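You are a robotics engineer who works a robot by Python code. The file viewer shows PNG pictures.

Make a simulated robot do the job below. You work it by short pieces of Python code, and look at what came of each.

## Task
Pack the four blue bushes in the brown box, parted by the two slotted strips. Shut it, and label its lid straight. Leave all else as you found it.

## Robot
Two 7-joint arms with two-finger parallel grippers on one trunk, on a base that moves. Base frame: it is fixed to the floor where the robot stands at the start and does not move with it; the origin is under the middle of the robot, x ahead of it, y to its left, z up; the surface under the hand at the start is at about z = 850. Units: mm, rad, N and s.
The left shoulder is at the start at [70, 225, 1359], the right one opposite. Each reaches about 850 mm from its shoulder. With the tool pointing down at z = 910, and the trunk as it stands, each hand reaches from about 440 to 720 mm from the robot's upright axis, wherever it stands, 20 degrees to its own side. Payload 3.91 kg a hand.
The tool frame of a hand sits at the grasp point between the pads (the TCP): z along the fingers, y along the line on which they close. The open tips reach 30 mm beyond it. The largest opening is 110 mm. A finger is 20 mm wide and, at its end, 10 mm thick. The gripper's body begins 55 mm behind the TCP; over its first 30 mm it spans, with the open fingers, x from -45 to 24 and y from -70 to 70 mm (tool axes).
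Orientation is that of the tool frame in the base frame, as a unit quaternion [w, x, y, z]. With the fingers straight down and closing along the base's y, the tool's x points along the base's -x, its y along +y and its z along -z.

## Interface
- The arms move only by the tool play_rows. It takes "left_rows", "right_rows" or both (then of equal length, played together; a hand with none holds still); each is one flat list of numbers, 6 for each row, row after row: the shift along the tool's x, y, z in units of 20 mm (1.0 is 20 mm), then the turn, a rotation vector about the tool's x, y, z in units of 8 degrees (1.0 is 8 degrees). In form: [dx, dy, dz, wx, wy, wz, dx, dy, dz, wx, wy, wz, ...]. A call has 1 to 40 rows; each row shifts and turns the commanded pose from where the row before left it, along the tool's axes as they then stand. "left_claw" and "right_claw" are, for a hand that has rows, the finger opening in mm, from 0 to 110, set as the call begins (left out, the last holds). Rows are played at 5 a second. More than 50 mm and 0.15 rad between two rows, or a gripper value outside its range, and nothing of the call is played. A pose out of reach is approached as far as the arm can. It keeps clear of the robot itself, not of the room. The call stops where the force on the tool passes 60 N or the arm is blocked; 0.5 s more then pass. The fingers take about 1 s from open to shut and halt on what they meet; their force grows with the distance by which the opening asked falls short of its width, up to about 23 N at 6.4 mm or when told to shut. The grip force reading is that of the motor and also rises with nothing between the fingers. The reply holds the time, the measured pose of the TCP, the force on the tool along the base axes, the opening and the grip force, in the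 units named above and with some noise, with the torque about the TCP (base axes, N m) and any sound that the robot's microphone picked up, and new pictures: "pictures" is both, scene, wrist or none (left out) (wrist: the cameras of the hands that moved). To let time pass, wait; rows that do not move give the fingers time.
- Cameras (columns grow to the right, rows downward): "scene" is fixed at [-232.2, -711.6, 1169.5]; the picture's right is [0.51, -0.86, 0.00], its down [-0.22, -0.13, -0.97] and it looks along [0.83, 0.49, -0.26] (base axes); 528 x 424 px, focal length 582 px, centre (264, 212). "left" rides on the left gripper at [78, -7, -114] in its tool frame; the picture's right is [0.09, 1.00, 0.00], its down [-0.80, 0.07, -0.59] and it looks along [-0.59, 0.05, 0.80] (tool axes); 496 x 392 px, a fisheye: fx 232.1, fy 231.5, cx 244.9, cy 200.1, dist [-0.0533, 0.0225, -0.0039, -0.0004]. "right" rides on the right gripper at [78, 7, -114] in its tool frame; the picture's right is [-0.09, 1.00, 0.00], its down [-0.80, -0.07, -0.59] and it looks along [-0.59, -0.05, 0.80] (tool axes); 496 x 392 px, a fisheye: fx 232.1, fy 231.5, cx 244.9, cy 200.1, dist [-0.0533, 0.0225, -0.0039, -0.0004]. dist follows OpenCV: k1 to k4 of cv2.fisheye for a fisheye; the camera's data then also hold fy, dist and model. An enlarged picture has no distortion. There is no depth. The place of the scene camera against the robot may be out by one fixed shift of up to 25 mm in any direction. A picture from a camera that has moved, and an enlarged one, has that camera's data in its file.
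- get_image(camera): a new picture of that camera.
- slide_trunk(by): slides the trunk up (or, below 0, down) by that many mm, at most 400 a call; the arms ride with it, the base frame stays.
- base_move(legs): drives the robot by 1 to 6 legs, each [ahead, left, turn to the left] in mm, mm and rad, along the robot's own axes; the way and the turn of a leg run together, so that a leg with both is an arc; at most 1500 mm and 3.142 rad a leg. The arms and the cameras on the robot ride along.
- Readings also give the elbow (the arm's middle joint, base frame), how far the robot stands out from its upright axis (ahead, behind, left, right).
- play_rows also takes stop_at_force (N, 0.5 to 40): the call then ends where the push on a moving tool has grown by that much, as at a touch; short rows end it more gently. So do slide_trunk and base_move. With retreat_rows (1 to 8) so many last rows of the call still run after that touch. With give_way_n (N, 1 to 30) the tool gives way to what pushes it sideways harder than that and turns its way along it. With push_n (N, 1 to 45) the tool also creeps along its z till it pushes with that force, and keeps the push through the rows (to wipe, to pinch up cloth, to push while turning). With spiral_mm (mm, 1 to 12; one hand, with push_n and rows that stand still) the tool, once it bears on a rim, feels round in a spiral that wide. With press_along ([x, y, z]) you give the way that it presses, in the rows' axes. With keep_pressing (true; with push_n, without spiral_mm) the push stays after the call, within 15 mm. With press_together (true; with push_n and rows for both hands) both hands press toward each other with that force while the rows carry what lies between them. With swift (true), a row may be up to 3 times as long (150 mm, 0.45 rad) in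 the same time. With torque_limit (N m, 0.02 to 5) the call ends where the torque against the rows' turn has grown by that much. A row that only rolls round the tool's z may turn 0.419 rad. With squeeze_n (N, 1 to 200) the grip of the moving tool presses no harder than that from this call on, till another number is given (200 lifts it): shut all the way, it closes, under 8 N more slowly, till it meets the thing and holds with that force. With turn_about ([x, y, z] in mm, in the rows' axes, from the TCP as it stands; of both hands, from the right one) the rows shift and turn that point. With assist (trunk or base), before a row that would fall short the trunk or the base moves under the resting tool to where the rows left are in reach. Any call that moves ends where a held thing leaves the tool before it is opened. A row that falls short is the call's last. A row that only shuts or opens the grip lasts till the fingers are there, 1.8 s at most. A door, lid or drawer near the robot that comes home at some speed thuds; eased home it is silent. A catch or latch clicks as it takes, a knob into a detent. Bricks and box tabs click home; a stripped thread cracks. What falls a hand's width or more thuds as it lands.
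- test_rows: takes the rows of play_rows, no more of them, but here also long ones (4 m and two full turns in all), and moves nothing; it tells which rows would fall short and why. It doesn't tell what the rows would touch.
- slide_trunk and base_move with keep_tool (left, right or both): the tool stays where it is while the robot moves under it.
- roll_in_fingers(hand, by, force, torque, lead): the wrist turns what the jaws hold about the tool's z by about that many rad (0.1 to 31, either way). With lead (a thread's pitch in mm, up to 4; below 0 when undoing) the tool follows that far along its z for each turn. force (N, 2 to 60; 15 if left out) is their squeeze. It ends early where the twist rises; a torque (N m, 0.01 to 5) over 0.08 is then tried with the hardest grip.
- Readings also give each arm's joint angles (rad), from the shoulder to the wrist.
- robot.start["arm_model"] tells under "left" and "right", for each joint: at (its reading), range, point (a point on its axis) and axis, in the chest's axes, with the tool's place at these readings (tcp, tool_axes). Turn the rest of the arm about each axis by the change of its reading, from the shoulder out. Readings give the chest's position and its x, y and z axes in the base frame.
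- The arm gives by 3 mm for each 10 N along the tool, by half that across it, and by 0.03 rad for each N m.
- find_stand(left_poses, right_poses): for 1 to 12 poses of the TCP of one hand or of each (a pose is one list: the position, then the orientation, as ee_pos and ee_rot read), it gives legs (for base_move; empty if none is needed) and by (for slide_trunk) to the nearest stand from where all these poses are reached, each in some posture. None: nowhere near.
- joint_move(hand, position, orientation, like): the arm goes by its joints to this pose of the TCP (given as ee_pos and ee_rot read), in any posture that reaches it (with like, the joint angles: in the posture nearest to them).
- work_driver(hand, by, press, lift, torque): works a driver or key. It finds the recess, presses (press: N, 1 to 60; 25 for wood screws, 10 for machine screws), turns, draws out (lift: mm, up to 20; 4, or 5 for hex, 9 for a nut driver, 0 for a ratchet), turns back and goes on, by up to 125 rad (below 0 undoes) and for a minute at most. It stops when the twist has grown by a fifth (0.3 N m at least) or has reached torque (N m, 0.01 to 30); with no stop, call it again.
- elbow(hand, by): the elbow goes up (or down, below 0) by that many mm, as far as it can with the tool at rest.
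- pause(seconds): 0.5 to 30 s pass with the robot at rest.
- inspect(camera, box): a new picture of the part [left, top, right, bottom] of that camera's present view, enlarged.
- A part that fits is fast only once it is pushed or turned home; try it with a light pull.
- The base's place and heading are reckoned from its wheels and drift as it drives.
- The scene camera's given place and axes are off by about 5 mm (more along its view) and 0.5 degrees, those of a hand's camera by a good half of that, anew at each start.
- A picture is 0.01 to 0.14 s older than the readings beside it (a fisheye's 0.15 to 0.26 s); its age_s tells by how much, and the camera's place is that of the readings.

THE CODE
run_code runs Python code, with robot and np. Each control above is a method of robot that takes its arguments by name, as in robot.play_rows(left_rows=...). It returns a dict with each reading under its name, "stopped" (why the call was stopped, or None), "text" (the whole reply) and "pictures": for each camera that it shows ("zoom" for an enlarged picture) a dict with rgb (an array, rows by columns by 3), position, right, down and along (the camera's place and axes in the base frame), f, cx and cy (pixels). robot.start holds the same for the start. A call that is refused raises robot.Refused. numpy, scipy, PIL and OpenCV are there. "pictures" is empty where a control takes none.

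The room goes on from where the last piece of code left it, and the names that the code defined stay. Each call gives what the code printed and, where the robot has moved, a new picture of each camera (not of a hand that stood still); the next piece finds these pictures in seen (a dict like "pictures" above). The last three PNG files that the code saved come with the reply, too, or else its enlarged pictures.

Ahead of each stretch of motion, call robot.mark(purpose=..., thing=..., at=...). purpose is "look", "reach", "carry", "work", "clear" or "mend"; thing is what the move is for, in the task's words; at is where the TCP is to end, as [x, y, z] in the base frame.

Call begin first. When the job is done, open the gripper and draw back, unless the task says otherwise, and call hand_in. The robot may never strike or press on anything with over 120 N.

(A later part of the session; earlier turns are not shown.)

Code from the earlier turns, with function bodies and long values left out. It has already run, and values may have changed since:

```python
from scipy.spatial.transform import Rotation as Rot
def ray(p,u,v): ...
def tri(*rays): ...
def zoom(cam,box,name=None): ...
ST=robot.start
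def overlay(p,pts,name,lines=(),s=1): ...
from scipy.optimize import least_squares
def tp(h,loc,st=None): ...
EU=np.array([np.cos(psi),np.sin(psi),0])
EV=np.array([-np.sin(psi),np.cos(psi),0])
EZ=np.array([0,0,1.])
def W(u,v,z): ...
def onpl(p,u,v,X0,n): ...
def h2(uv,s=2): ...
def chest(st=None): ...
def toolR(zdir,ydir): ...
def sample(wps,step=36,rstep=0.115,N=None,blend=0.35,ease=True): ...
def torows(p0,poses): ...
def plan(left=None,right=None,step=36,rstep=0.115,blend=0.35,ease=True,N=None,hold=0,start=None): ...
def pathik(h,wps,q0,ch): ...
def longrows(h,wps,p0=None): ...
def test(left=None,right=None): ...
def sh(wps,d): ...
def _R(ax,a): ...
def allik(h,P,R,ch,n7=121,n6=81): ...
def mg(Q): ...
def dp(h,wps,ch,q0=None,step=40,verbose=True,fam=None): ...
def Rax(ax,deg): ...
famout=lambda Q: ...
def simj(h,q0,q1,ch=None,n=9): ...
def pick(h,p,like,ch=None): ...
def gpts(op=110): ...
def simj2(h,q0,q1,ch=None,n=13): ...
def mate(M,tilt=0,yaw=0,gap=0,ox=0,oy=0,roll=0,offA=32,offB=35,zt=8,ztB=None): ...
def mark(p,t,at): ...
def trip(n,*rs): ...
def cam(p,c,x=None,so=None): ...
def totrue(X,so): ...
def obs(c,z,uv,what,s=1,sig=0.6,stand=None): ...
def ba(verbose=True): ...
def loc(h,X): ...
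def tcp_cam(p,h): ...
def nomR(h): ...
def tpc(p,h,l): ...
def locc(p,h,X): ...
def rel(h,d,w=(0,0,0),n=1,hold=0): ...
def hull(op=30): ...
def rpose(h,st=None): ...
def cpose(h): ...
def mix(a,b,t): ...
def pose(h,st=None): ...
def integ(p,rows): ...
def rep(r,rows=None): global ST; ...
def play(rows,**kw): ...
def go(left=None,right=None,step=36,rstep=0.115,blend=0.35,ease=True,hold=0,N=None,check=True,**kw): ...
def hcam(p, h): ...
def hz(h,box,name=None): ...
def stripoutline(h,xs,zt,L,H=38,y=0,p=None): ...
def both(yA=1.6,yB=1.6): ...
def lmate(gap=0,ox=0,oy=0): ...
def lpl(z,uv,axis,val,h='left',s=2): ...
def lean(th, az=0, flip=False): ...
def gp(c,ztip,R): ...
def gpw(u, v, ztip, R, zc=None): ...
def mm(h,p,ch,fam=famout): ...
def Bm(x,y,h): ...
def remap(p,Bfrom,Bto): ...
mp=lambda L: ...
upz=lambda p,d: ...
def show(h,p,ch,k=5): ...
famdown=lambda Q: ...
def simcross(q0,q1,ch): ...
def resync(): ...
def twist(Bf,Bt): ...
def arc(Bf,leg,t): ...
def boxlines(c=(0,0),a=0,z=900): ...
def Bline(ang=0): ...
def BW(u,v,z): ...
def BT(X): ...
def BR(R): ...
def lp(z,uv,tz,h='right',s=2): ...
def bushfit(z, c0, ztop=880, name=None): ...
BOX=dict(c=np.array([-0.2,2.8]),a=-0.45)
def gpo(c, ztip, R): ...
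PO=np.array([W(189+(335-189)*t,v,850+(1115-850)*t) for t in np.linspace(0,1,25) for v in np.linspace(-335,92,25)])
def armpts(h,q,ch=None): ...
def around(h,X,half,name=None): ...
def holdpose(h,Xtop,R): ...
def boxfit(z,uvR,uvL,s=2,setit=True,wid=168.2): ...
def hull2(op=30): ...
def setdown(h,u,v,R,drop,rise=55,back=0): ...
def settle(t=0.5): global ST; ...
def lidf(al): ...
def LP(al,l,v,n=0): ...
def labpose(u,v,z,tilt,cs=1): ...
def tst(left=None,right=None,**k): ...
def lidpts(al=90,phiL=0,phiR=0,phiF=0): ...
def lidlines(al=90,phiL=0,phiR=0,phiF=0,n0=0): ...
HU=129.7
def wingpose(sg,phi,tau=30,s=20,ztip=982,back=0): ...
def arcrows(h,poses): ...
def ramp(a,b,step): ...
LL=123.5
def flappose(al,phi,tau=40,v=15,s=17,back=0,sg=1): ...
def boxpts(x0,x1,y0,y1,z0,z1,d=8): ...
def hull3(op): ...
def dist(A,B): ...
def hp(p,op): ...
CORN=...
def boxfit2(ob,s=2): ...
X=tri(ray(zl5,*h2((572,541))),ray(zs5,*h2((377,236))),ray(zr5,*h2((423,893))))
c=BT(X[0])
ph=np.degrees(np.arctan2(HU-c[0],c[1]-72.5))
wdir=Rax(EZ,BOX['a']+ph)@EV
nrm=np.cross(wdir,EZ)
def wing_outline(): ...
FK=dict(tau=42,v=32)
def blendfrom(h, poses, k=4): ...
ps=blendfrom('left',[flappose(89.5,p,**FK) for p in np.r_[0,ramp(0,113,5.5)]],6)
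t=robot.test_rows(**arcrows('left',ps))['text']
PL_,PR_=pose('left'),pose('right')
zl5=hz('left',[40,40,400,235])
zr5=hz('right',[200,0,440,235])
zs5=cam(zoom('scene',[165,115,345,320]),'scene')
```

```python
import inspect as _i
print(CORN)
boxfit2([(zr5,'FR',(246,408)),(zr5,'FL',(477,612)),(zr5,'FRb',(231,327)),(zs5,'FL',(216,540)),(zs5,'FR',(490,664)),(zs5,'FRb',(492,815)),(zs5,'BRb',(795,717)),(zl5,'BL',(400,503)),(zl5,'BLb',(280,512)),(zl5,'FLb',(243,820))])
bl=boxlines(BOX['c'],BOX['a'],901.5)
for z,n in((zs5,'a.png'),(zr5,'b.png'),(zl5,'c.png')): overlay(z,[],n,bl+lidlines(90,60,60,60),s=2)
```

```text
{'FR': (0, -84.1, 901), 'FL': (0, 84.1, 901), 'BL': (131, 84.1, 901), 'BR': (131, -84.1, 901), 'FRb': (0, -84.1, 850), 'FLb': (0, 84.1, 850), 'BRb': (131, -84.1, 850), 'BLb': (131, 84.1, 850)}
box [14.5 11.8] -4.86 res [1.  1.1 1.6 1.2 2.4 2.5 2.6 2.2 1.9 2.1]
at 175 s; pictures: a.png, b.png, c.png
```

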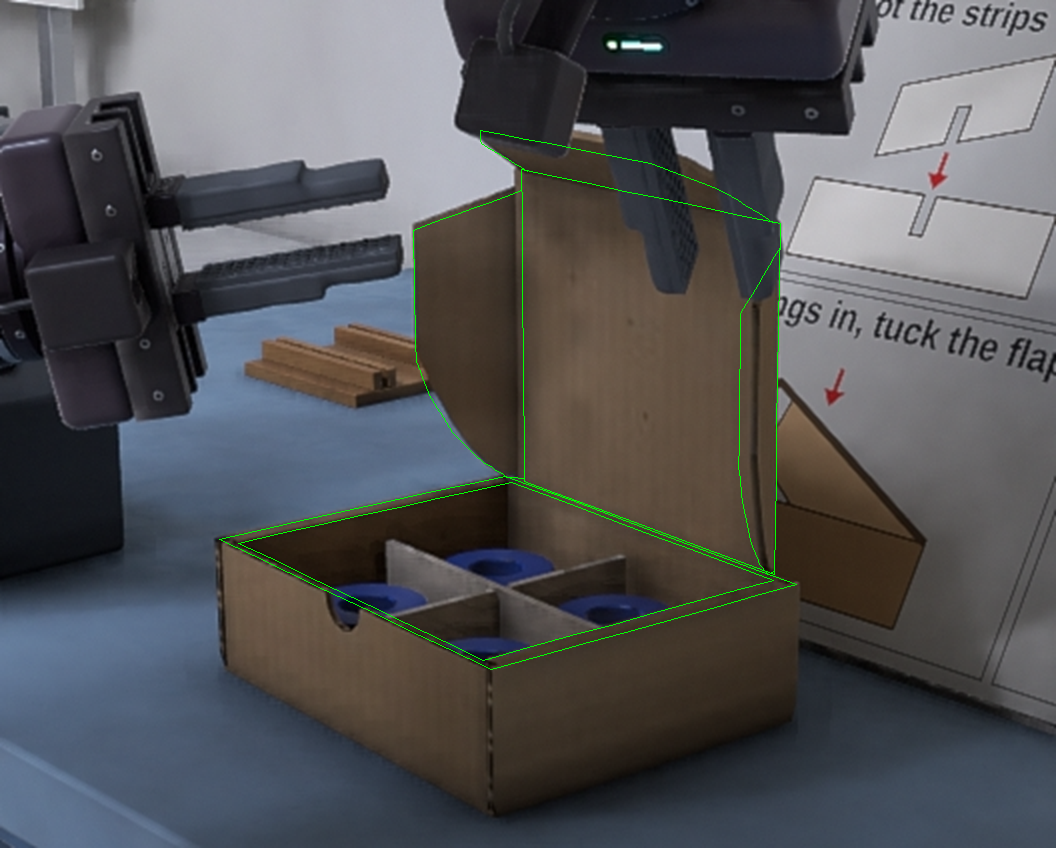

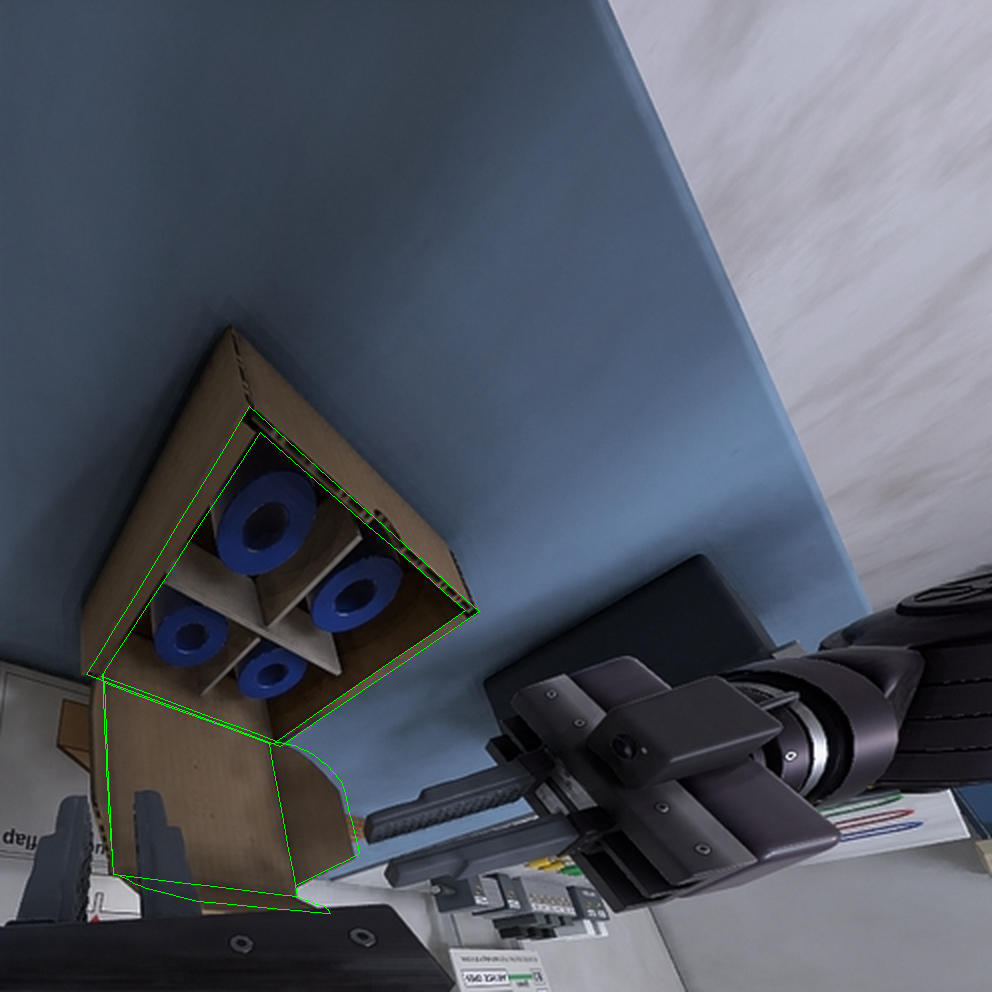

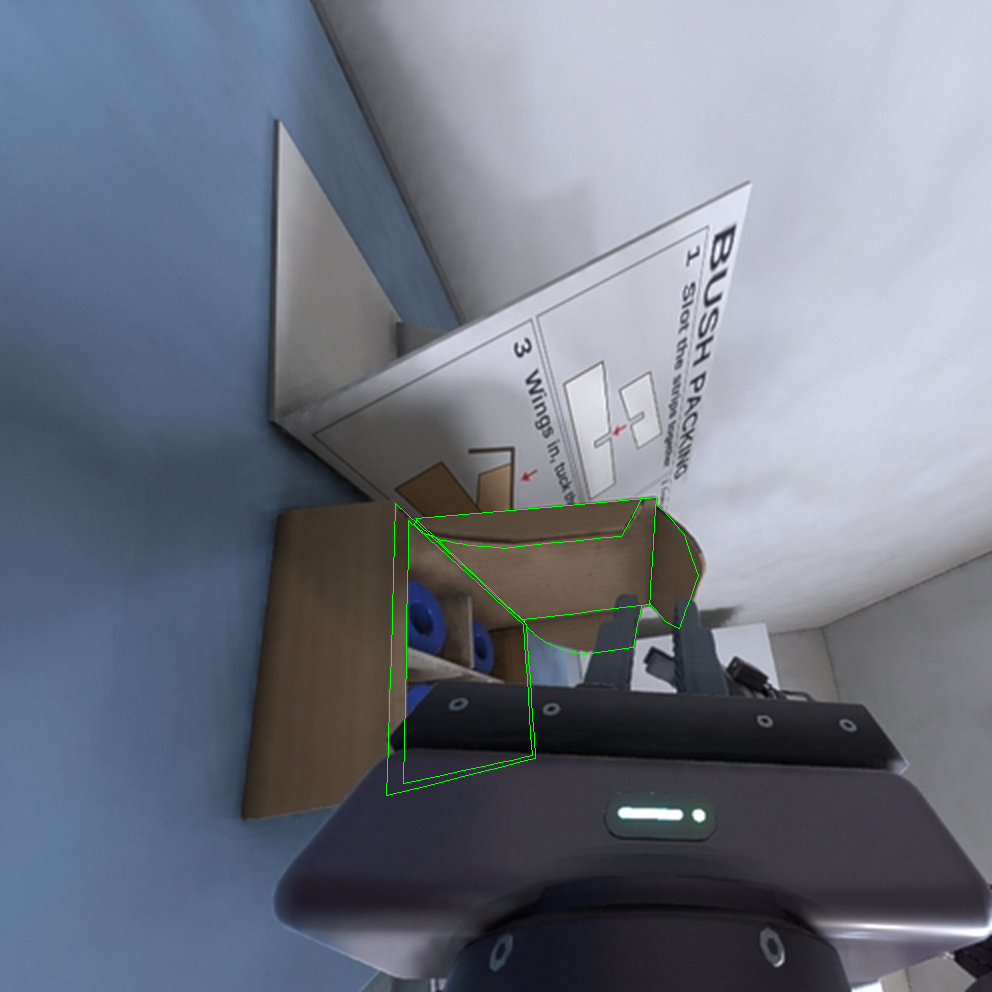

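```python
def tv(x): return np.round([x@EU,x@EV,x[2]],2).tolist()
for h in('left','right'):
    P,R=pose(h); print(h,BT(P).round(1),'x',tv(R[:,0]),'y',tv(R[:,1]),'z',tv(R[:,2]))
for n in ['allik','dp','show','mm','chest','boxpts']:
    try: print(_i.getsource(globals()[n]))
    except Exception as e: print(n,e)
print(PO.shape, [ (j['range']) for j in robot.start['arm_model']['left']['joints']] if 'joints' in robot.start['arm_model']['left'] else robot.start['arm_model']['left'].keys())
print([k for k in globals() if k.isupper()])
```

```text
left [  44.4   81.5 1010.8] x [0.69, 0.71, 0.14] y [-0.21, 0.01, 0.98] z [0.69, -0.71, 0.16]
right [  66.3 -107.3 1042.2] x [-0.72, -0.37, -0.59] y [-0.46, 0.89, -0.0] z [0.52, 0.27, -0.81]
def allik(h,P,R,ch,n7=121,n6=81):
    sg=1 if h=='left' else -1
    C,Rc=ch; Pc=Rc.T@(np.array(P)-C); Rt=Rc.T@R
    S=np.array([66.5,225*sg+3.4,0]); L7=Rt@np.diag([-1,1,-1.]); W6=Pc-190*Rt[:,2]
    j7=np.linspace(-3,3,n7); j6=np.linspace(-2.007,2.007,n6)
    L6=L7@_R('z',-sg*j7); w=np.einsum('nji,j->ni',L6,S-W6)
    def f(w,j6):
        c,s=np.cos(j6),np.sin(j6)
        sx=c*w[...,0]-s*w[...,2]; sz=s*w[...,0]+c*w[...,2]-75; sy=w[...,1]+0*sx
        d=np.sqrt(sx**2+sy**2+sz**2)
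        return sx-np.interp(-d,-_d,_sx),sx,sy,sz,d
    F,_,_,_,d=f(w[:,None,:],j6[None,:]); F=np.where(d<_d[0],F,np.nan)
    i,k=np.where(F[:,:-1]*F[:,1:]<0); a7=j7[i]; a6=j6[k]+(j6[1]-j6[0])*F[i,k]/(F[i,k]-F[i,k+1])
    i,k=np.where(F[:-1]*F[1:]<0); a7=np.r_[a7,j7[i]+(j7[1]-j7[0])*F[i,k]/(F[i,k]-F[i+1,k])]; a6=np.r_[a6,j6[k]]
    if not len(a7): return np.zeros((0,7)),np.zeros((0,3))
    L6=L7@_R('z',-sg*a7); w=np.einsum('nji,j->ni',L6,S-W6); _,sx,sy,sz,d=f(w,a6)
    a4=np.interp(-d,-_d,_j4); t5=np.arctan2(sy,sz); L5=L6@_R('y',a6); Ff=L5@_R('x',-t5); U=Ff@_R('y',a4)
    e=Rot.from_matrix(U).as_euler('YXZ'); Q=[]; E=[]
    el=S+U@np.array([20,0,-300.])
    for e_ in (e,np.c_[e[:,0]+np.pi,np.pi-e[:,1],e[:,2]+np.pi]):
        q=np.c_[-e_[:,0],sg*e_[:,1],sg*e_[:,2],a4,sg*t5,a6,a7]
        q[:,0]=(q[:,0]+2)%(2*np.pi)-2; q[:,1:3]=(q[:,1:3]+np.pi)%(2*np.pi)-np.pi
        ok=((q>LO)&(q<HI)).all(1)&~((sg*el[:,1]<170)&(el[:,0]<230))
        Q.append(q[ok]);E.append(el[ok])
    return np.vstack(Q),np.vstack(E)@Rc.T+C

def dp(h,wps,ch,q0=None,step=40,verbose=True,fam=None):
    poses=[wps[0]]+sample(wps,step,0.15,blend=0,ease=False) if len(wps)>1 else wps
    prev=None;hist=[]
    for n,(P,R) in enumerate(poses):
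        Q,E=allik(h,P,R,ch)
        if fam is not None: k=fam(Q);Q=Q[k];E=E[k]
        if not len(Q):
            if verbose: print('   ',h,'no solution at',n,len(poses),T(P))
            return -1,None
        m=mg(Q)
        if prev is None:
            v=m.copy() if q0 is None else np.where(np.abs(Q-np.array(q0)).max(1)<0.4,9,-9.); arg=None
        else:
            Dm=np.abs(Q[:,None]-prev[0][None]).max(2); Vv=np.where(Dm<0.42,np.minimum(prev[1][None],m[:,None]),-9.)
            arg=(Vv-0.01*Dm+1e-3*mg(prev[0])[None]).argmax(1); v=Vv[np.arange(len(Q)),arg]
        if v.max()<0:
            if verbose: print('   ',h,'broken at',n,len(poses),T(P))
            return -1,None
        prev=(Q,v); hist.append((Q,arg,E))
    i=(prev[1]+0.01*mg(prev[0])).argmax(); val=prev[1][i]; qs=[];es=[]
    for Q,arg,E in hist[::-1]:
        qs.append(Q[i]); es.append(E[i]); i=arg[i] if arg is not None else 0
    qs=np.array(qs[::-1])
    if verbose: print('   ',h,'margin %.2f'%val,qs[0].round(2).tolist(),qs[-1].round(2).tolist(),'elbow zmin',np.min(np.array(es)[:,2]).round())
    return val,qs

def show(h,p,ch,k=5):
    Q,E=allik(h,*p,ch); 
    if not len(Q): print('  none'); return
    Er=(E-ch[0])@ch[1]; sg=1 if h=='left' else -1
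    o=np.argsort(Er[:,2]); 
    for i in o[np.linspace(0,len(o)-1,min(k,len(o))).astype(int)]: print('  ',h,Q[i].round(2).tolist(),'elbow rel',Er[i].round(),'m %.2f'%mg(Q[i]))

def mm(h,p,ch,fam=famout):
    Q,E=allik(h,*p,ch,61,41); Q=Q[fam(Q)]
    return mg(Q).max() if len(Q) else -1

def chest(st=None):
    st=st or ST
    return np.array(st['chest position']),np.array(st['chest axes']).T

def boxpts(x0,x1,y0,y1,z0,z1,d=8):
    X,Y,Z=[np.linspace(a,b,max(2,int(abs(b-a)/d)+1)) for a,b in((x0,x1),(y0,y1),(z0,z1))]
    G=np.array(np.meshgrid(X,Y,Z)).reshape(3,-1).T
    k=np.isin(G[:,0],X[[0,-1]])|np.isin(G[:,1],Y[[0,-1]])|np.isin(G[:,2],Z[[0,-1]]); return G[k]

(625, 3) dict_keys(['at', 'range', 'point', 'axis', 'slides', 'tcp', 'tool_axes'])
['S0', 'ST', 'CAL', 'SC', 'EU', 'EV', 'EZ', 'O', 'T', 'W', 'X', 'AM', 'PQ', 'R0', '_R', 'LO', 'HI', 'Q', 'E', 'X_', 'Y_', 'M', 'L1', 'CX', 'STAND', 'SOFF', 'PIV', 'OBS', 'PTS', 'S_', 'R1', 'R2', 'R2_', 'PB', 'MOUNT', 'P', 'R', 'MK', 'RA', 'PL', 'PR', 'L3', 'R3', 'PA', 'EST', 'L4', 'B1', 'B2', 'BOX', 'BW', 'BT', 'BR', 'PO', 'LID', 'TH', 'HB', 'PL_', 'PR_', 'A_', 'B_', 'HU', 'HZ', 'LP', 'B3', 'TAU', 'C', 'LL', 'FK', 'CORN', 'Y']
at 175 s; pictures: none, as the robot has not moved
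```

```python
def vside(sg,al,cs=1,a=25,psi=25,op=34,l=97,phi=88,back=0,gap=0.5):
    d,o=lidf(al); Rb=Rax(EZ,BOX['a']); d,o,w=Rb@d,Rb@o,Rb@(sg*EV); A,S=np.radians(a),np.radians(psi)
    m=w*np.cos(A)+d*np.sin(A); e=d*np.cos(A)-w*np.sin(A)
    z=-m*np.cos(S)-o*np.sin(S); c=o*np.cos(S)-m*np.sin(S); x=cs*e
    s=op*np.cos(S)-1.5-gap
    K=LP(al,l,sg*(74+s*np.cos(np.radians(phi))),-s)
    return (K-10*e+c*op/2-z*(30+back),np.column_stack([x,np.cross(z,x),z]))
DISP=np.array([W(*p) for p in boxpts(-48,75,238,350,850,927)]+[W(u,v,925) for u in np.linspace(-71,19,8) for v in np.linspace(266,327,6)])
def boxcloud(): return np.array([BW(*p) for p in boxpts(0,131,-84.1,84.1,850,901.3,4) if not(p[2]>901 and 4<p[0]<127 and abs(p[1])<75)])
BC=boxcloud(); ch=chest()
for h,sg in(('left',1),('right',-1)):
  for a,psi in((25,25),(35,25),(15,25)):
    for cs in(1,-1):
        wp=[vside(sg,al,cs,a,psi) for al in(90,70,50,28)]
        print(h,a,psi,cs,'rot from now %.0f'%np.degrees(Rot.from_matrix(pose(h)[1].T@wp[0][1]).magnitude()),'poster %.0f disp %.0f box %.1f'%tuple(min(dist(hp(p,34),X) for p in wp) for X in(PO,DISP,BC)))
        dp(h,[pose(h),vside(sg,90,cs,a,psi,back=25)]+wp,ch,q0=ST[h+'_joint angles'])
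```

```text
left 25 25 1 rot from now 110 poster 36 disp 20 box 5.9
    left no solution at 9 22 [ 133.3  108.8 1008.8]
left 25 25 -1 rot from now 120 poster 36 disp 20 box 5.9
    left no solution at 13 23 [ 155.8  115.2 1008.2]
left 35 25 1 rot from now 114 poster 39 disp 32 box 8.5
    left no solution at 10 23 [ 136.3  108.1 1014. ]
left 35 25 -1 rot from now 121 poster 39 disp 32 box 8.5
    left no solution at 14 23 [ 162.5  115.  1015.2]
left 15 25 1 rot from now 106 poster 31 disp 9 box 4.1
    left no solution at 8 22 [ 126.7  107.4 1004.3]
left 15 25 -1 rot from now 121 poster 31 disp 9 box 4.1
    left no solution at 12 23 [ 148.9  114.  1001.9]
right 25 25 1 rot from now 140 poster 35 disp 290 box 5.9
    right broken at 14 26 [ 131.3 -114.7 1013.8]
right 25 25 -1 rot from now 83 poster 35 disp 290 box 5.9
    right no solution at 10 19 [ 142.8 -115.8 1007.2]
right 35 25 1 rot from now 138 poster 42 disp 292 box 8.5
    right broken at 14 25 [ 134.2 -113.4 1018.8]
right 35 25 -1 rot from now 79 poster 42 disp 292 box 8.5
    right margin 0.33 [0.49, 0.81, -0.91, 1.92, -0.72, -0.75, 1.35] [0.48, 0.84, -1.13, 1.54, -0.45, 0.1, -0.45] elbow zmin 1235.0
right 15 25 1 rot from now 142 poster 27 disp 289 box 4.1
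    right broken at 14 26 [ 130.9 -115.3 1007.6]
right 15 25 -1 rot from now 88 poster 27 disp 289 box 4.1
    right no solution at 10 20 [ 138.4 -117.2 1003.3]
at 175 s; pictures: none, as the robot has not moved
```

```python
def fing(op,s,d=2.5):  # one finger's cloud in tool axes
    return np.vstack([boxpts(-10,10,s*op/2,s*(op/2+10.5),3,30,d),boxpts(-10,10,s*op/2,s*(op/2+15),-55,3,d)])
def vside(sg,al,a=50,psi=8,be=22,op=32,l=97,phi=88,back=0,gap=0.5,info=False):
    d,o=lidf(al); Rb=Rax(EZ,BOX['a']); d,o,w=Rb@d,Rb@o,Rb@(sg*EV); A,S,B=np.radians([a,psi,be])
    m=w*np.cos(A)+d*np.sin(A); e=w*np.sin(A)-d*np.cos(A)
    z=-m*np.cos(S)-o*np.sin(S); c0=o*np.cos(S)-m*np.sin(S)
    c=c0*np.cos(B)-e*np.sin(B); x=e*np.cos(B)+c0*np.sin(B)
    Kf=-10*x-c*op/2; Kr=-10*x+c*op/2          # inward inner tip corners, from the tip centre
    s=(Kr-Kf)@o-1.5-gap
    K=LP(al,l,sg*(74+s*np.cos(np.radians(phi))),-s)
    tip=K-Kf
    if info: print('s %.1f rear tip l %.1f v %.1f'%(s,(tip+Kr-LP(al,0,0))@d,(tip+Kr-LP(al,0,0))@w))
    return (tip-z*(30+back),np.column_stack([x,np.cross(z,x),z]))
def backstop(v=10,gap=1,z=886,side=10,fw=0):
    R=BR(Rax(EU,-side)@Rax(EV,-fw)@toolR(-EZ,-EV))
    return (BW(131+10+gap,v,z)-30*R[:,2],R)
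def vfront(al,phi,v=-30,s=22,b2=59,ga=15,op=32,back=0):
    d,o=lidf(al); Rb=Rax(EZ,BOX['a']); f=Rb@(np.cos(np.radians(phi))*d-np.sin(np.radians(phi))*o); nf=Rb@(np.sin(np.radians(phi))*d+np.cos(np.radians(phi))*o)
    B,G=np.radians([b2,ga]); c=Rb@(np.sin(B)*EU+np.cos(B)*EZ); z0=Rb@(np.cos(B)*EU-np.sin(B)*EZ); w=Rb@EV
    z=z0*np.cos(G)+w*np.sin(G); x=-w*np.cos(G)+z0*np.sin(G)
    K=LP(al,LL,v)+f*s+nf*1.5
    return (K+c*op/2-10*x-z*(30+back),np.column_stack([x,np.cross(z,x),z]))
print([tv(x) for x in backstop()[1].T])
for a,psi in((50,8),(55,0),(60,5),(45,5)):
  vside(1,90,a,psi,info=True)
  for h,sg in(('left',1),('right',-1)):
        wp=[vside(sg,al,a,psi) for al in(90,70,50,27)]
        print(h,a,psi,'rot from now %.0f'%np.degrees(Rot.from_matrix(pose(h)[1].T@wp[0][1]).magnitude()),'poster %.0f disp %.0f box %.1f'%tuple(min(dist(hp(p,32),X) for p in wp) for X in(PO,DISP,BC)))
        nx=[backstop(z=950),backstop()] if sg>0 else [vfront(30,58),vfront(21,102)]
        dp(h,[pose(h),vside(sg,90,a,psi,back=25)]+wp+nx,ch,q0=ST[h+'_joint angles'])
print(ST['text'][-900:])
```

```text
[[1.0, -0.08, -0.0], [-0.08, -0.98, 0.17], [-0.01, -0.17, -0.98]]
s 27.4 rear tip l 101.5 v 63.1
left 50 8 rot from now 96 poster 68 disp 23 box 11.2
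    left margin 0.26 [0.05, 0.56, -0.81, 1.38, 0.19, 0.69, -1.2] [0.85, -0.14, -0.43, 0.37, -0.78, -1.0, -2.11] elbow zmin 1133.0
right 50 8 rot from now 80 poster 82 disp 291 box 11.2
    right margin 0.62 [0.31, 0.71, -0.67, 1.91, -0.77, -0.82, 1.2] [1.02, 0.59, -1.84, 1.79, -0.37, -0.85, 0.64] elbow zmin 1212.0
s 27.7 rear tip l 103.9 v 65.1
left 55 0 rot from now 90 poster 85 disp 22 box 10.6
    left margin 0.26 [0.05, 0.56, -0.81, 1.38, 0.19, 0.69, -1.2] [0.85, -0.14, -0.43, 0.37, -0.78, -1.0, -2.11] elbow zmin 1138.0
right 55 0 rot from now 77 poster 100 disp 293 box 10.6
    right margin 0.62 [0.31, 0.71, -0.67, 1.91, -0.77, -0.82, 1.2] [1.02, 0.59, -1.84, 1.79, -0.37, -0.85, 0.64] elbow zmin 1212.0
s 27.6 rear tip l 100.8 v 63.3
left 60 5 rot from now 95 poster 76 disp 35 box 11.1
    left margin 0.26 [0.14, 0.61, -1.01, 1.37, 0.4, 0.66, -1.05] [0.85, -0.14, -0.43, 0.37, -0.78, -1.0, -2.11] elbow zmin 1144.0
right 60 5 rot from now 79 poster 91 disp 291 box 11.1
    right margin 0.62 [0.36, 0.75, -0.74, 1.91, -0.75, -0.8, 1.25] [1.02, 0.59, -1.84, 1.79, -0.37, -0.85, 0.64] elbow zmin 1223.0
s 27.6 rear tip l 103.6 v 64.7
left 45 5 rot from now 93 poster 74 disp 10 box 10.7
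    left margin 0.26 [0.05, 0.56, -0.81, 1.38, 0.19, 0.69, -1.2] [0.85, -0.14, -0.43, 0.37, -0.78, -1.0, -2.11] elbow zmin 1132.0
right 45 5 rot from now 79 poster 86 disp 293 box 10.7
    right margin 0.62 [0.24, 0.65, -0.58, 1.91, -0.79, -0.85, 1.13] [1.02, 0.59, -1.84, 1.79, -0.37, -0.85, 0.64] elbow zmin 1198.0
: [-0.02, 0.03, 0.01]
left_opening: 18.1
left_finger_force: 0.0
left_joint angles: [0.206, 0.642, -1.145, 1.353, 0.553, 0.642, -0.949]
left_elbow: [194.7, 202.1, 1189.6]
right_ee_pos: [394.1, -381.5, 1040.1]
right_ee_rot: [0.309, -0.091, 0.946, 0.027]
right_ft_force: [-0.1, -0.8, 0.1]
right_mean force: [-0.14, -0.08, 0.59]
right_ft_torque: [-0.01, 0.0, 0.0]
right_opening: 16.4
right_finger_force: 0.1
right_joint angles: [0.278, 0.695, -0.656, 1.923, -0.761, -0.84, 1.18]
right_elbow: [-19.6, -568.2, 1209.8]
left joints allow a turn about the tool's z of: [2.443, -5.236]
right joints allow a turn about the tool's z of: [2.793, -5.061]
trunk travel left (down, up): [-929.0, 11.0]
robot x, y, heading: [-46.4, -134.9, -0.297]
stands out: [523.0, 265.0, 469.0, 488.0]
chest position: [-42.0, -135.8, 1433.3]
chest axes: [[0.9569, -0.2906, -0.003], [0.2906, 0.9569, 0.0001], [0.0028, -0.001, 1.0]]
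at 175 s; pictures: none, as the robot has not moved
```

```python
VS=dict(a=56,psi=6,be=25,op=33,l=97)
def off(p,sg,al,dw=0,dd=0,dn=0):
    d,o=lidf(al); return (p[0]+Rax(EZ,BOX['a'])@(sg*EV*dw+d*dd+o*dn),p[1])
def lidcloud(al,pl,pr,pf):
    pts=[LP(al,l,v) for l in np.linspace(0,123.5,32) for v in np.linspace(-72.5,72.5,37)]
    o=np.array(wing_outline())
    for sg,ph in((1,pl),(-1,pr)):
        for s in np.linspace(0,41.5,15):
            for l in np.linspace(np.interp(s,o[:6,0],o[:6,1]),115-14*s/41.5,25): pts.append(LP(al,l,sg*(72.5+s*np.cos(np.radians(ph))),-s*np.sin(np.radians(ph))))
    for s in np.linspace(0,42,15):
        w=np.interp(s,[0,25,35,42],[68,68,62,48])
        for v in np.linspace(-w,w,35): pts.append(LP(al,123.5+s*np.cos(np.radians(pf)),v,-s*np.sin(np.radians(pf))))
    return np.array(pts)
vside(1,90,info=True,**VS)
LC=lidcloud(90,58,58,57)
WP={}
for h,sg in(('left',1),('right',-1)):
    g=vside(sg,90,phi=83,**VS); pre=off(g,sg,90,24,3,5)
    via=mix(pose(h),pre,0.6); via=(via[0]+Rax(EZ,BOX['a'])@(sg*EV*(34 if sg>0 else 20)+EZ*16),via[1])
    WP[h]=[via,pre,off(g,sg,90,10,0,3),g]
    S_=sample([pose(h)]+WP[h],20,0.115)
    print(h,[int(dist(hp(p,33),LC)) for p in S_])
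rows=plan(WP['left'],WP['right'],step=20)
print(len(rows['left_rows'])//6,robot.test_rows(**rows)['text'])
test(WP['left']+[vside(1,al,**VS) for al in(75,60,45,27)]+[backstop(z=950,side=15,fw=8),backstop(side=15,fw=8)],WP['right']+[vside(-1,al,**VS) for al in(75,60,45,27)]+[vfront(30,58),vfront(21,102)])
print([tv(x) for x in backstop(side=15,fw=8)[1].T])
```

```text
s 27.7 rear tip l 102.2 v 61.7
left [26, 21, 14, 8, 3, 5, 8, 10, 12, 15, 16, 16, 14, 13, 11, 7, 1, 1]
right [23, 24, 23, 21, 20, 20, 21, 22, 22, 20, 15, 12, 10, 7, 1, 1]
18 every row is in reach
every row is in reach
[[0.99, -0.05, 0.13], [-0.08, -0.96, 0.26], [0.12, -0.27, -0.96]]
at 175 s; pictures: scene
```

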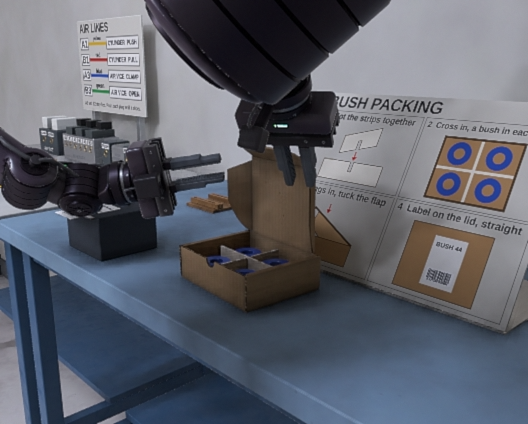

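```python
for h,sg in(('left',1),):
    g=vside(sg,90,phi=83,**VS); pre=off(g,sg,90,24,3,5)
    via=mix(pose(h),pre,0.5); via=(via[0]+Rax(EZ,BOX['a'])@(sg*EV*44+EZ*14-EU*6),via[1])
    WP[h]=[via,pre,off(g,sg,90,10,0,3),g]
    S_=sample([pose(h)]+WP[h],20,0.115)
    cl=[int(dist(hp(p,33),LC)) for p in S_]; print(h,cl)
if min(cl[:-4])>=10:
    mark('work','lid wings',WP['left'][-1][0])
    r=go(WP['left'],WP['right'],step=16,hold=3,left_claw=33,right_claw=33)
    bl=boxlines(BOX['c'],BOX['a'],901.5)
    zs6=cam(zoom('scene',[150,120,370,320]),'scene'); zl6=hz('left',[100,60,400,360]); zr6=hz('right',[100,60,400,360])
    for z,n in((zs6,'a.png'),(zl6,'b.png'),(zr6,'c.png')): overlay(z,[],n,bl+lidlines(90,83,83,57),s=2)
```

```text
left [26, 20, 13, 8, 11, 15, 19, 21, 22, 22, 19, 16, 14, 12, 11, 7, 1, 1]
at 175 s; pictures: none, as the robot has not moved
```

```python
h,sg='left',1
g=vside(sg,90,phi=83,**VS); pre=off(g,sg,90,24,3,5)
via=mix(pose(h),pre,0.35); via=(via[0]+Rax(EZ,BOX['a'])@(sg*EV*48+EZ*12-EU*4),via[1])
WP[h]=[via,pre,off(g,sg,90,10,0,3),g]
S_=sample([pose(h)]+WP[h],20,0.115)
cl=[int(dist(hp(p,33),LC)) for p in S_]; print(h,cl)
if min(cl[:-4])>=10:
    mark('work','lid wings',WP['left'][-1][0])
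    r=go(WP['left'],WP['right'],step=16,hold=3,left_claw=33,right_claw=33)
    bl=boxlines(BOX['c'],BOX['a'],901.5)
    zs6=cam(zoom('scene',[150,120,370,320]),'scene'); zl6=hz('left',[100,60,400,360]); zr6=hz('right',[100,60,400,360])
    for z,n in((zs6,'a.png'),(zl6,'b.png'),(zr6,'c.png')): overlay(z,[],n,bl+lidlines(90,83,83,57),s=2)
```

```text
left [25, 17, 11, 13, 19, 21, 22, 21, 19, 17, 14, 13, 11, 11, 10, 7, 1, 1]
t 179.8 stopped None
  left T [ 146.2   95.6 1020.7] dev 0.9 z [-0.15, -0.544, -0.826] y [0.864, -0.478, 0.158] F [0.1 0.3 0.3] open 33.4 grip 0.1 q [1.15, 0.38, -1.34, 0.83, -1.27, 0.26, -0.18]
  right T [ 130.3  -93.6 1021.1] dev 2.0 z [-0.057, 0.563, -0.824] y [-0.932, -0.326, -0.158] F [ 0.2 -1.5 -0.8] open 33.6 grip 0.2 q [0.98, 0.5, -1.09, 1.05, -1.28, 0.06, -0.05]
at 180 s; pictures: scene, right, left, a.png, b.png, c.png
```

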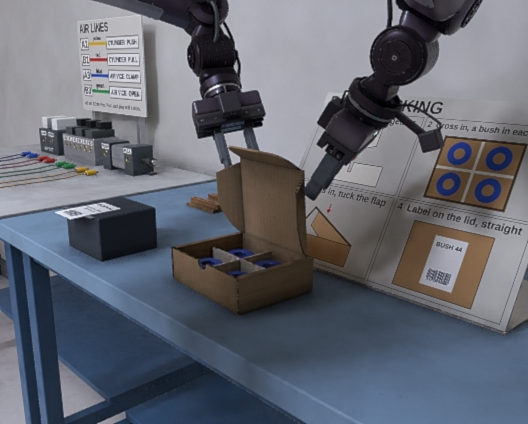

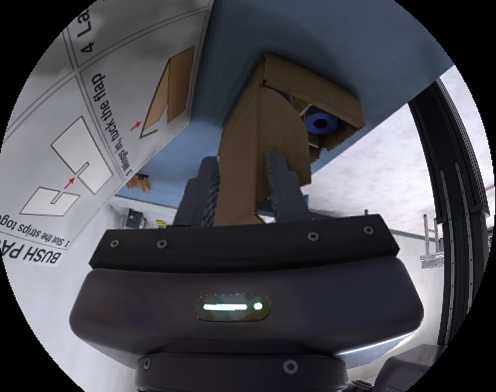

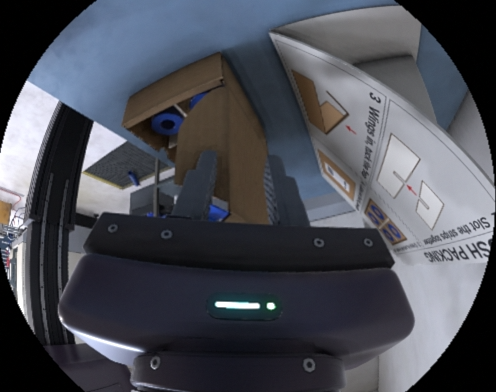

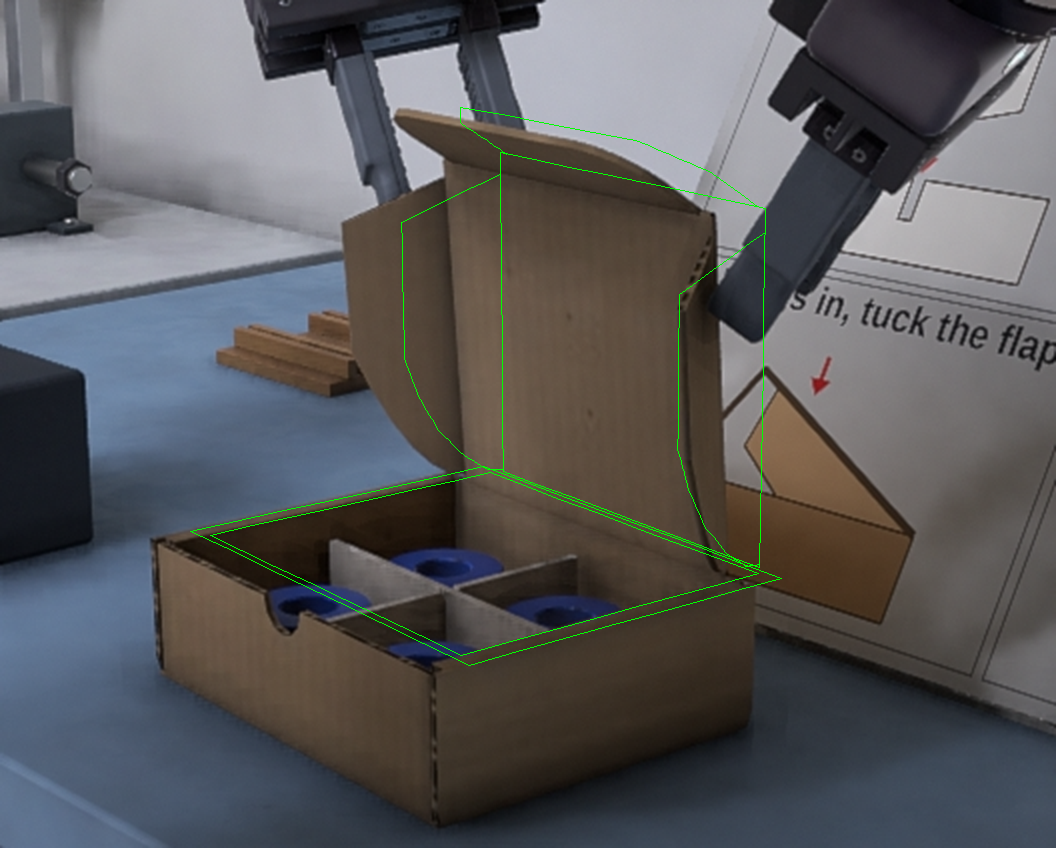

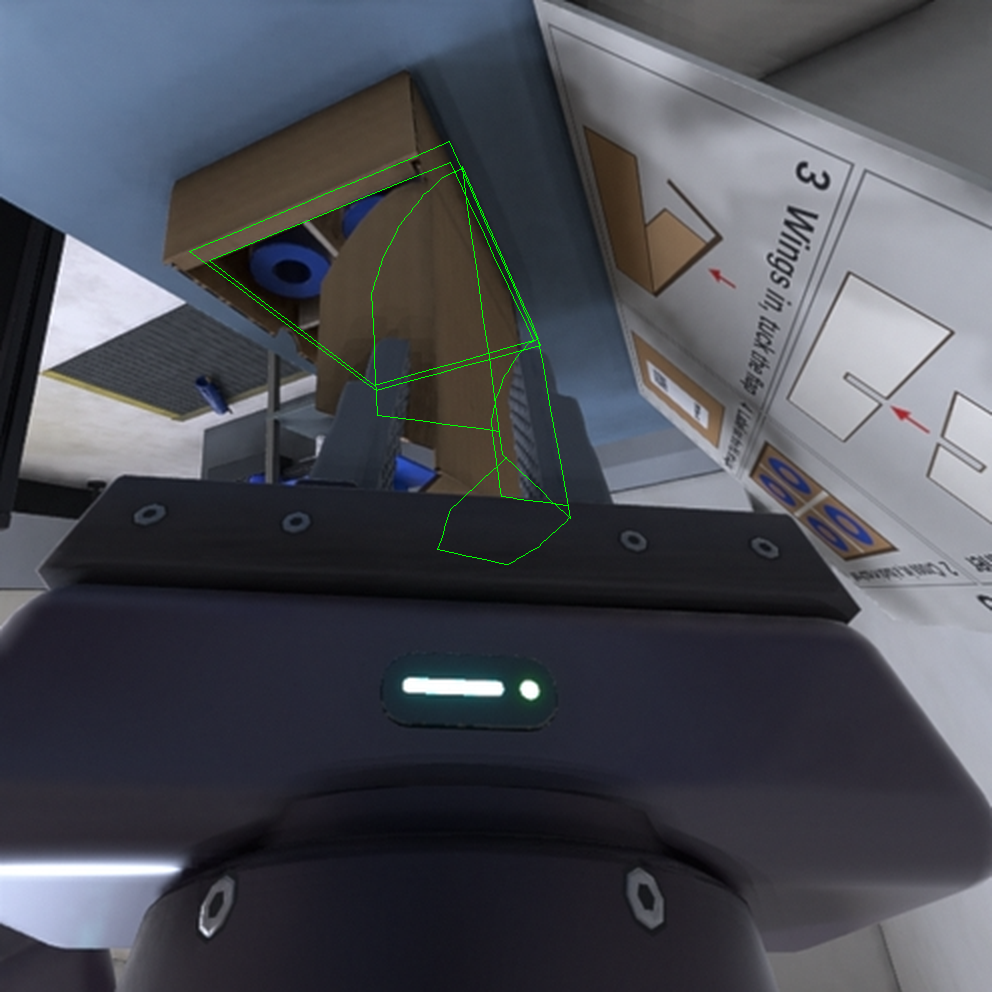

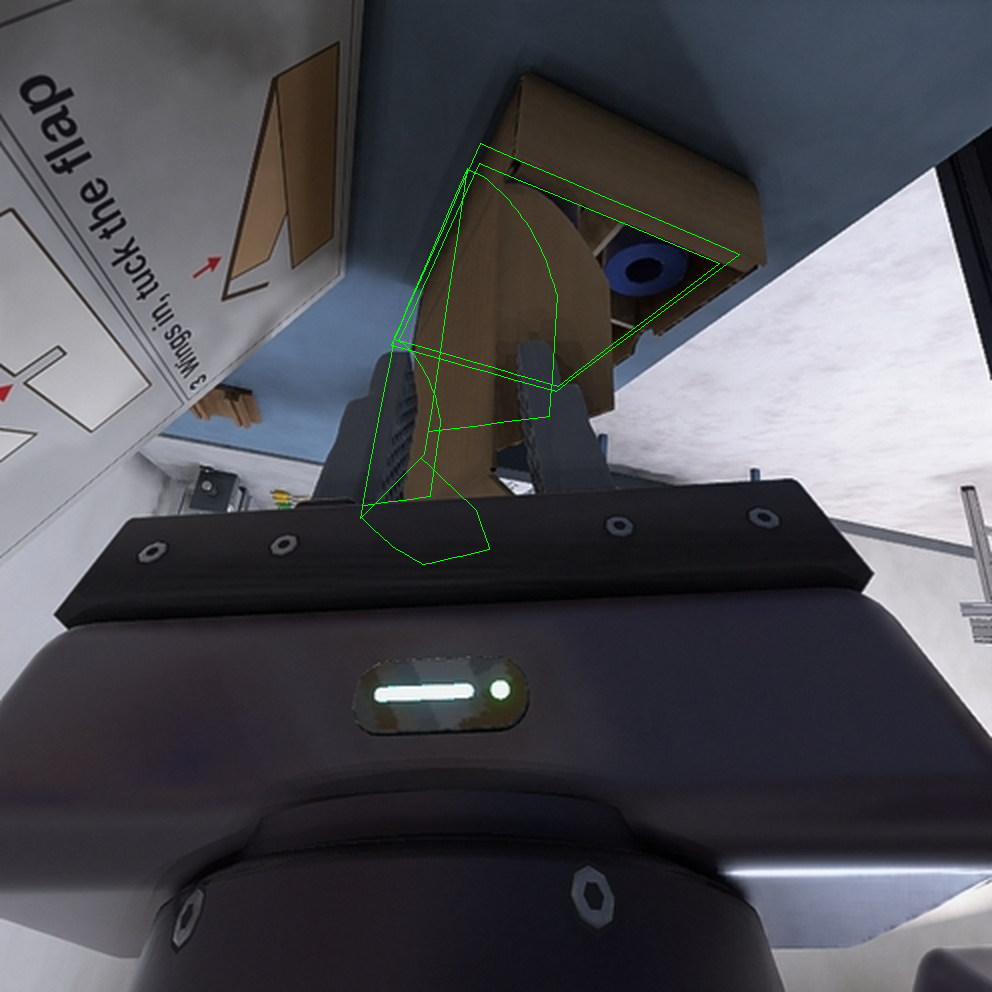

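```python
boxfit2([(zs6,'FL',(152,540)),(zs6,'FR',(437,668)),(zs6,'FRb',(440,826)),(zs6,'BRb',(750,722)),(zl6,'BLb',(405,72)),(zl6,'FLb',(176,182)),(zl6,'FL',(165,264)),(zr6,'BRb',(527,72)),(zr6,'FRb',(754,183)),(zr6,'FR',(765,264))])
for n,rs in(('Lwing',[ray(zs6,*h2((343,223))),ray(zl6,*h2((319,410)))]),('Rwing',[ray(zs6,*h2((682,310))),ray(zr6,*h2((612,409)))])):
    X,e=tri(*rs); b=BT(X); print(n,b.round(1),e,'phi',np.degrees(np.arctan2(HU-b[0],abs(b[1])-72.5)).round(1))
for h in('left','right'):
    P,R=pose(h); s=1 if h=='left' else -1
    for y in(-16.5,16.5): print(h,y,BT(tp(h,[-10,y,30])).round(1),BT(tp(h,[10,y,30])).round(1))
    print(np.array(ST[h+'_mean force'])@np.c_[EU,EV,EZ],ST[h+'_ft_torque'])
bl=boxlines(BOX['c'],BOX['a'],901.5)
zs7=cam(zoom('scene',[205,135,335,255]),'scene'); zl7=hz('left',[150,70,310,230]); zr7=hz('right',[180,70,340,230])
for z,n in((zs7,'a.png'),(zl7,'b.png'),(zr7,'c.png')): overlay(z,[],n,bl+lidlines(88.5,70,70,57),s=2)
```

```text
box [-1.  12.2] -4.24 res [0.8 3.4 3.3 2.9 2.5 1.  0.6 3.5 1.6 0.8]
Lwing [  89.9   91.2 1002.5] [0.9, 0.9] phi 64.8
Rwing [  89.3  -94.1 1002.9] [0.1, 0.1] phi 61.9
left -16.5 [118.2  77.  998.7] [126.8  91.5 987.9]
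left 16.5 [ 147.8   63.4 1003.9] [156.4  77.8 993.1]
[ 0.4  0.5 -0. ] [-0.01, -0.02, -0.04]
right -16.5 [ 146.6  -65.3 1004.5] [154.9 -79.9 993.6]
right 16.5 [116.7 -78.2 999.2] [125.  -92.9 988.4]
[ 0.3 -0.6 -0.4] [-0.03, -0.04, 0.04]
at 180 s; pictures: a.png, b.png, c.png
```

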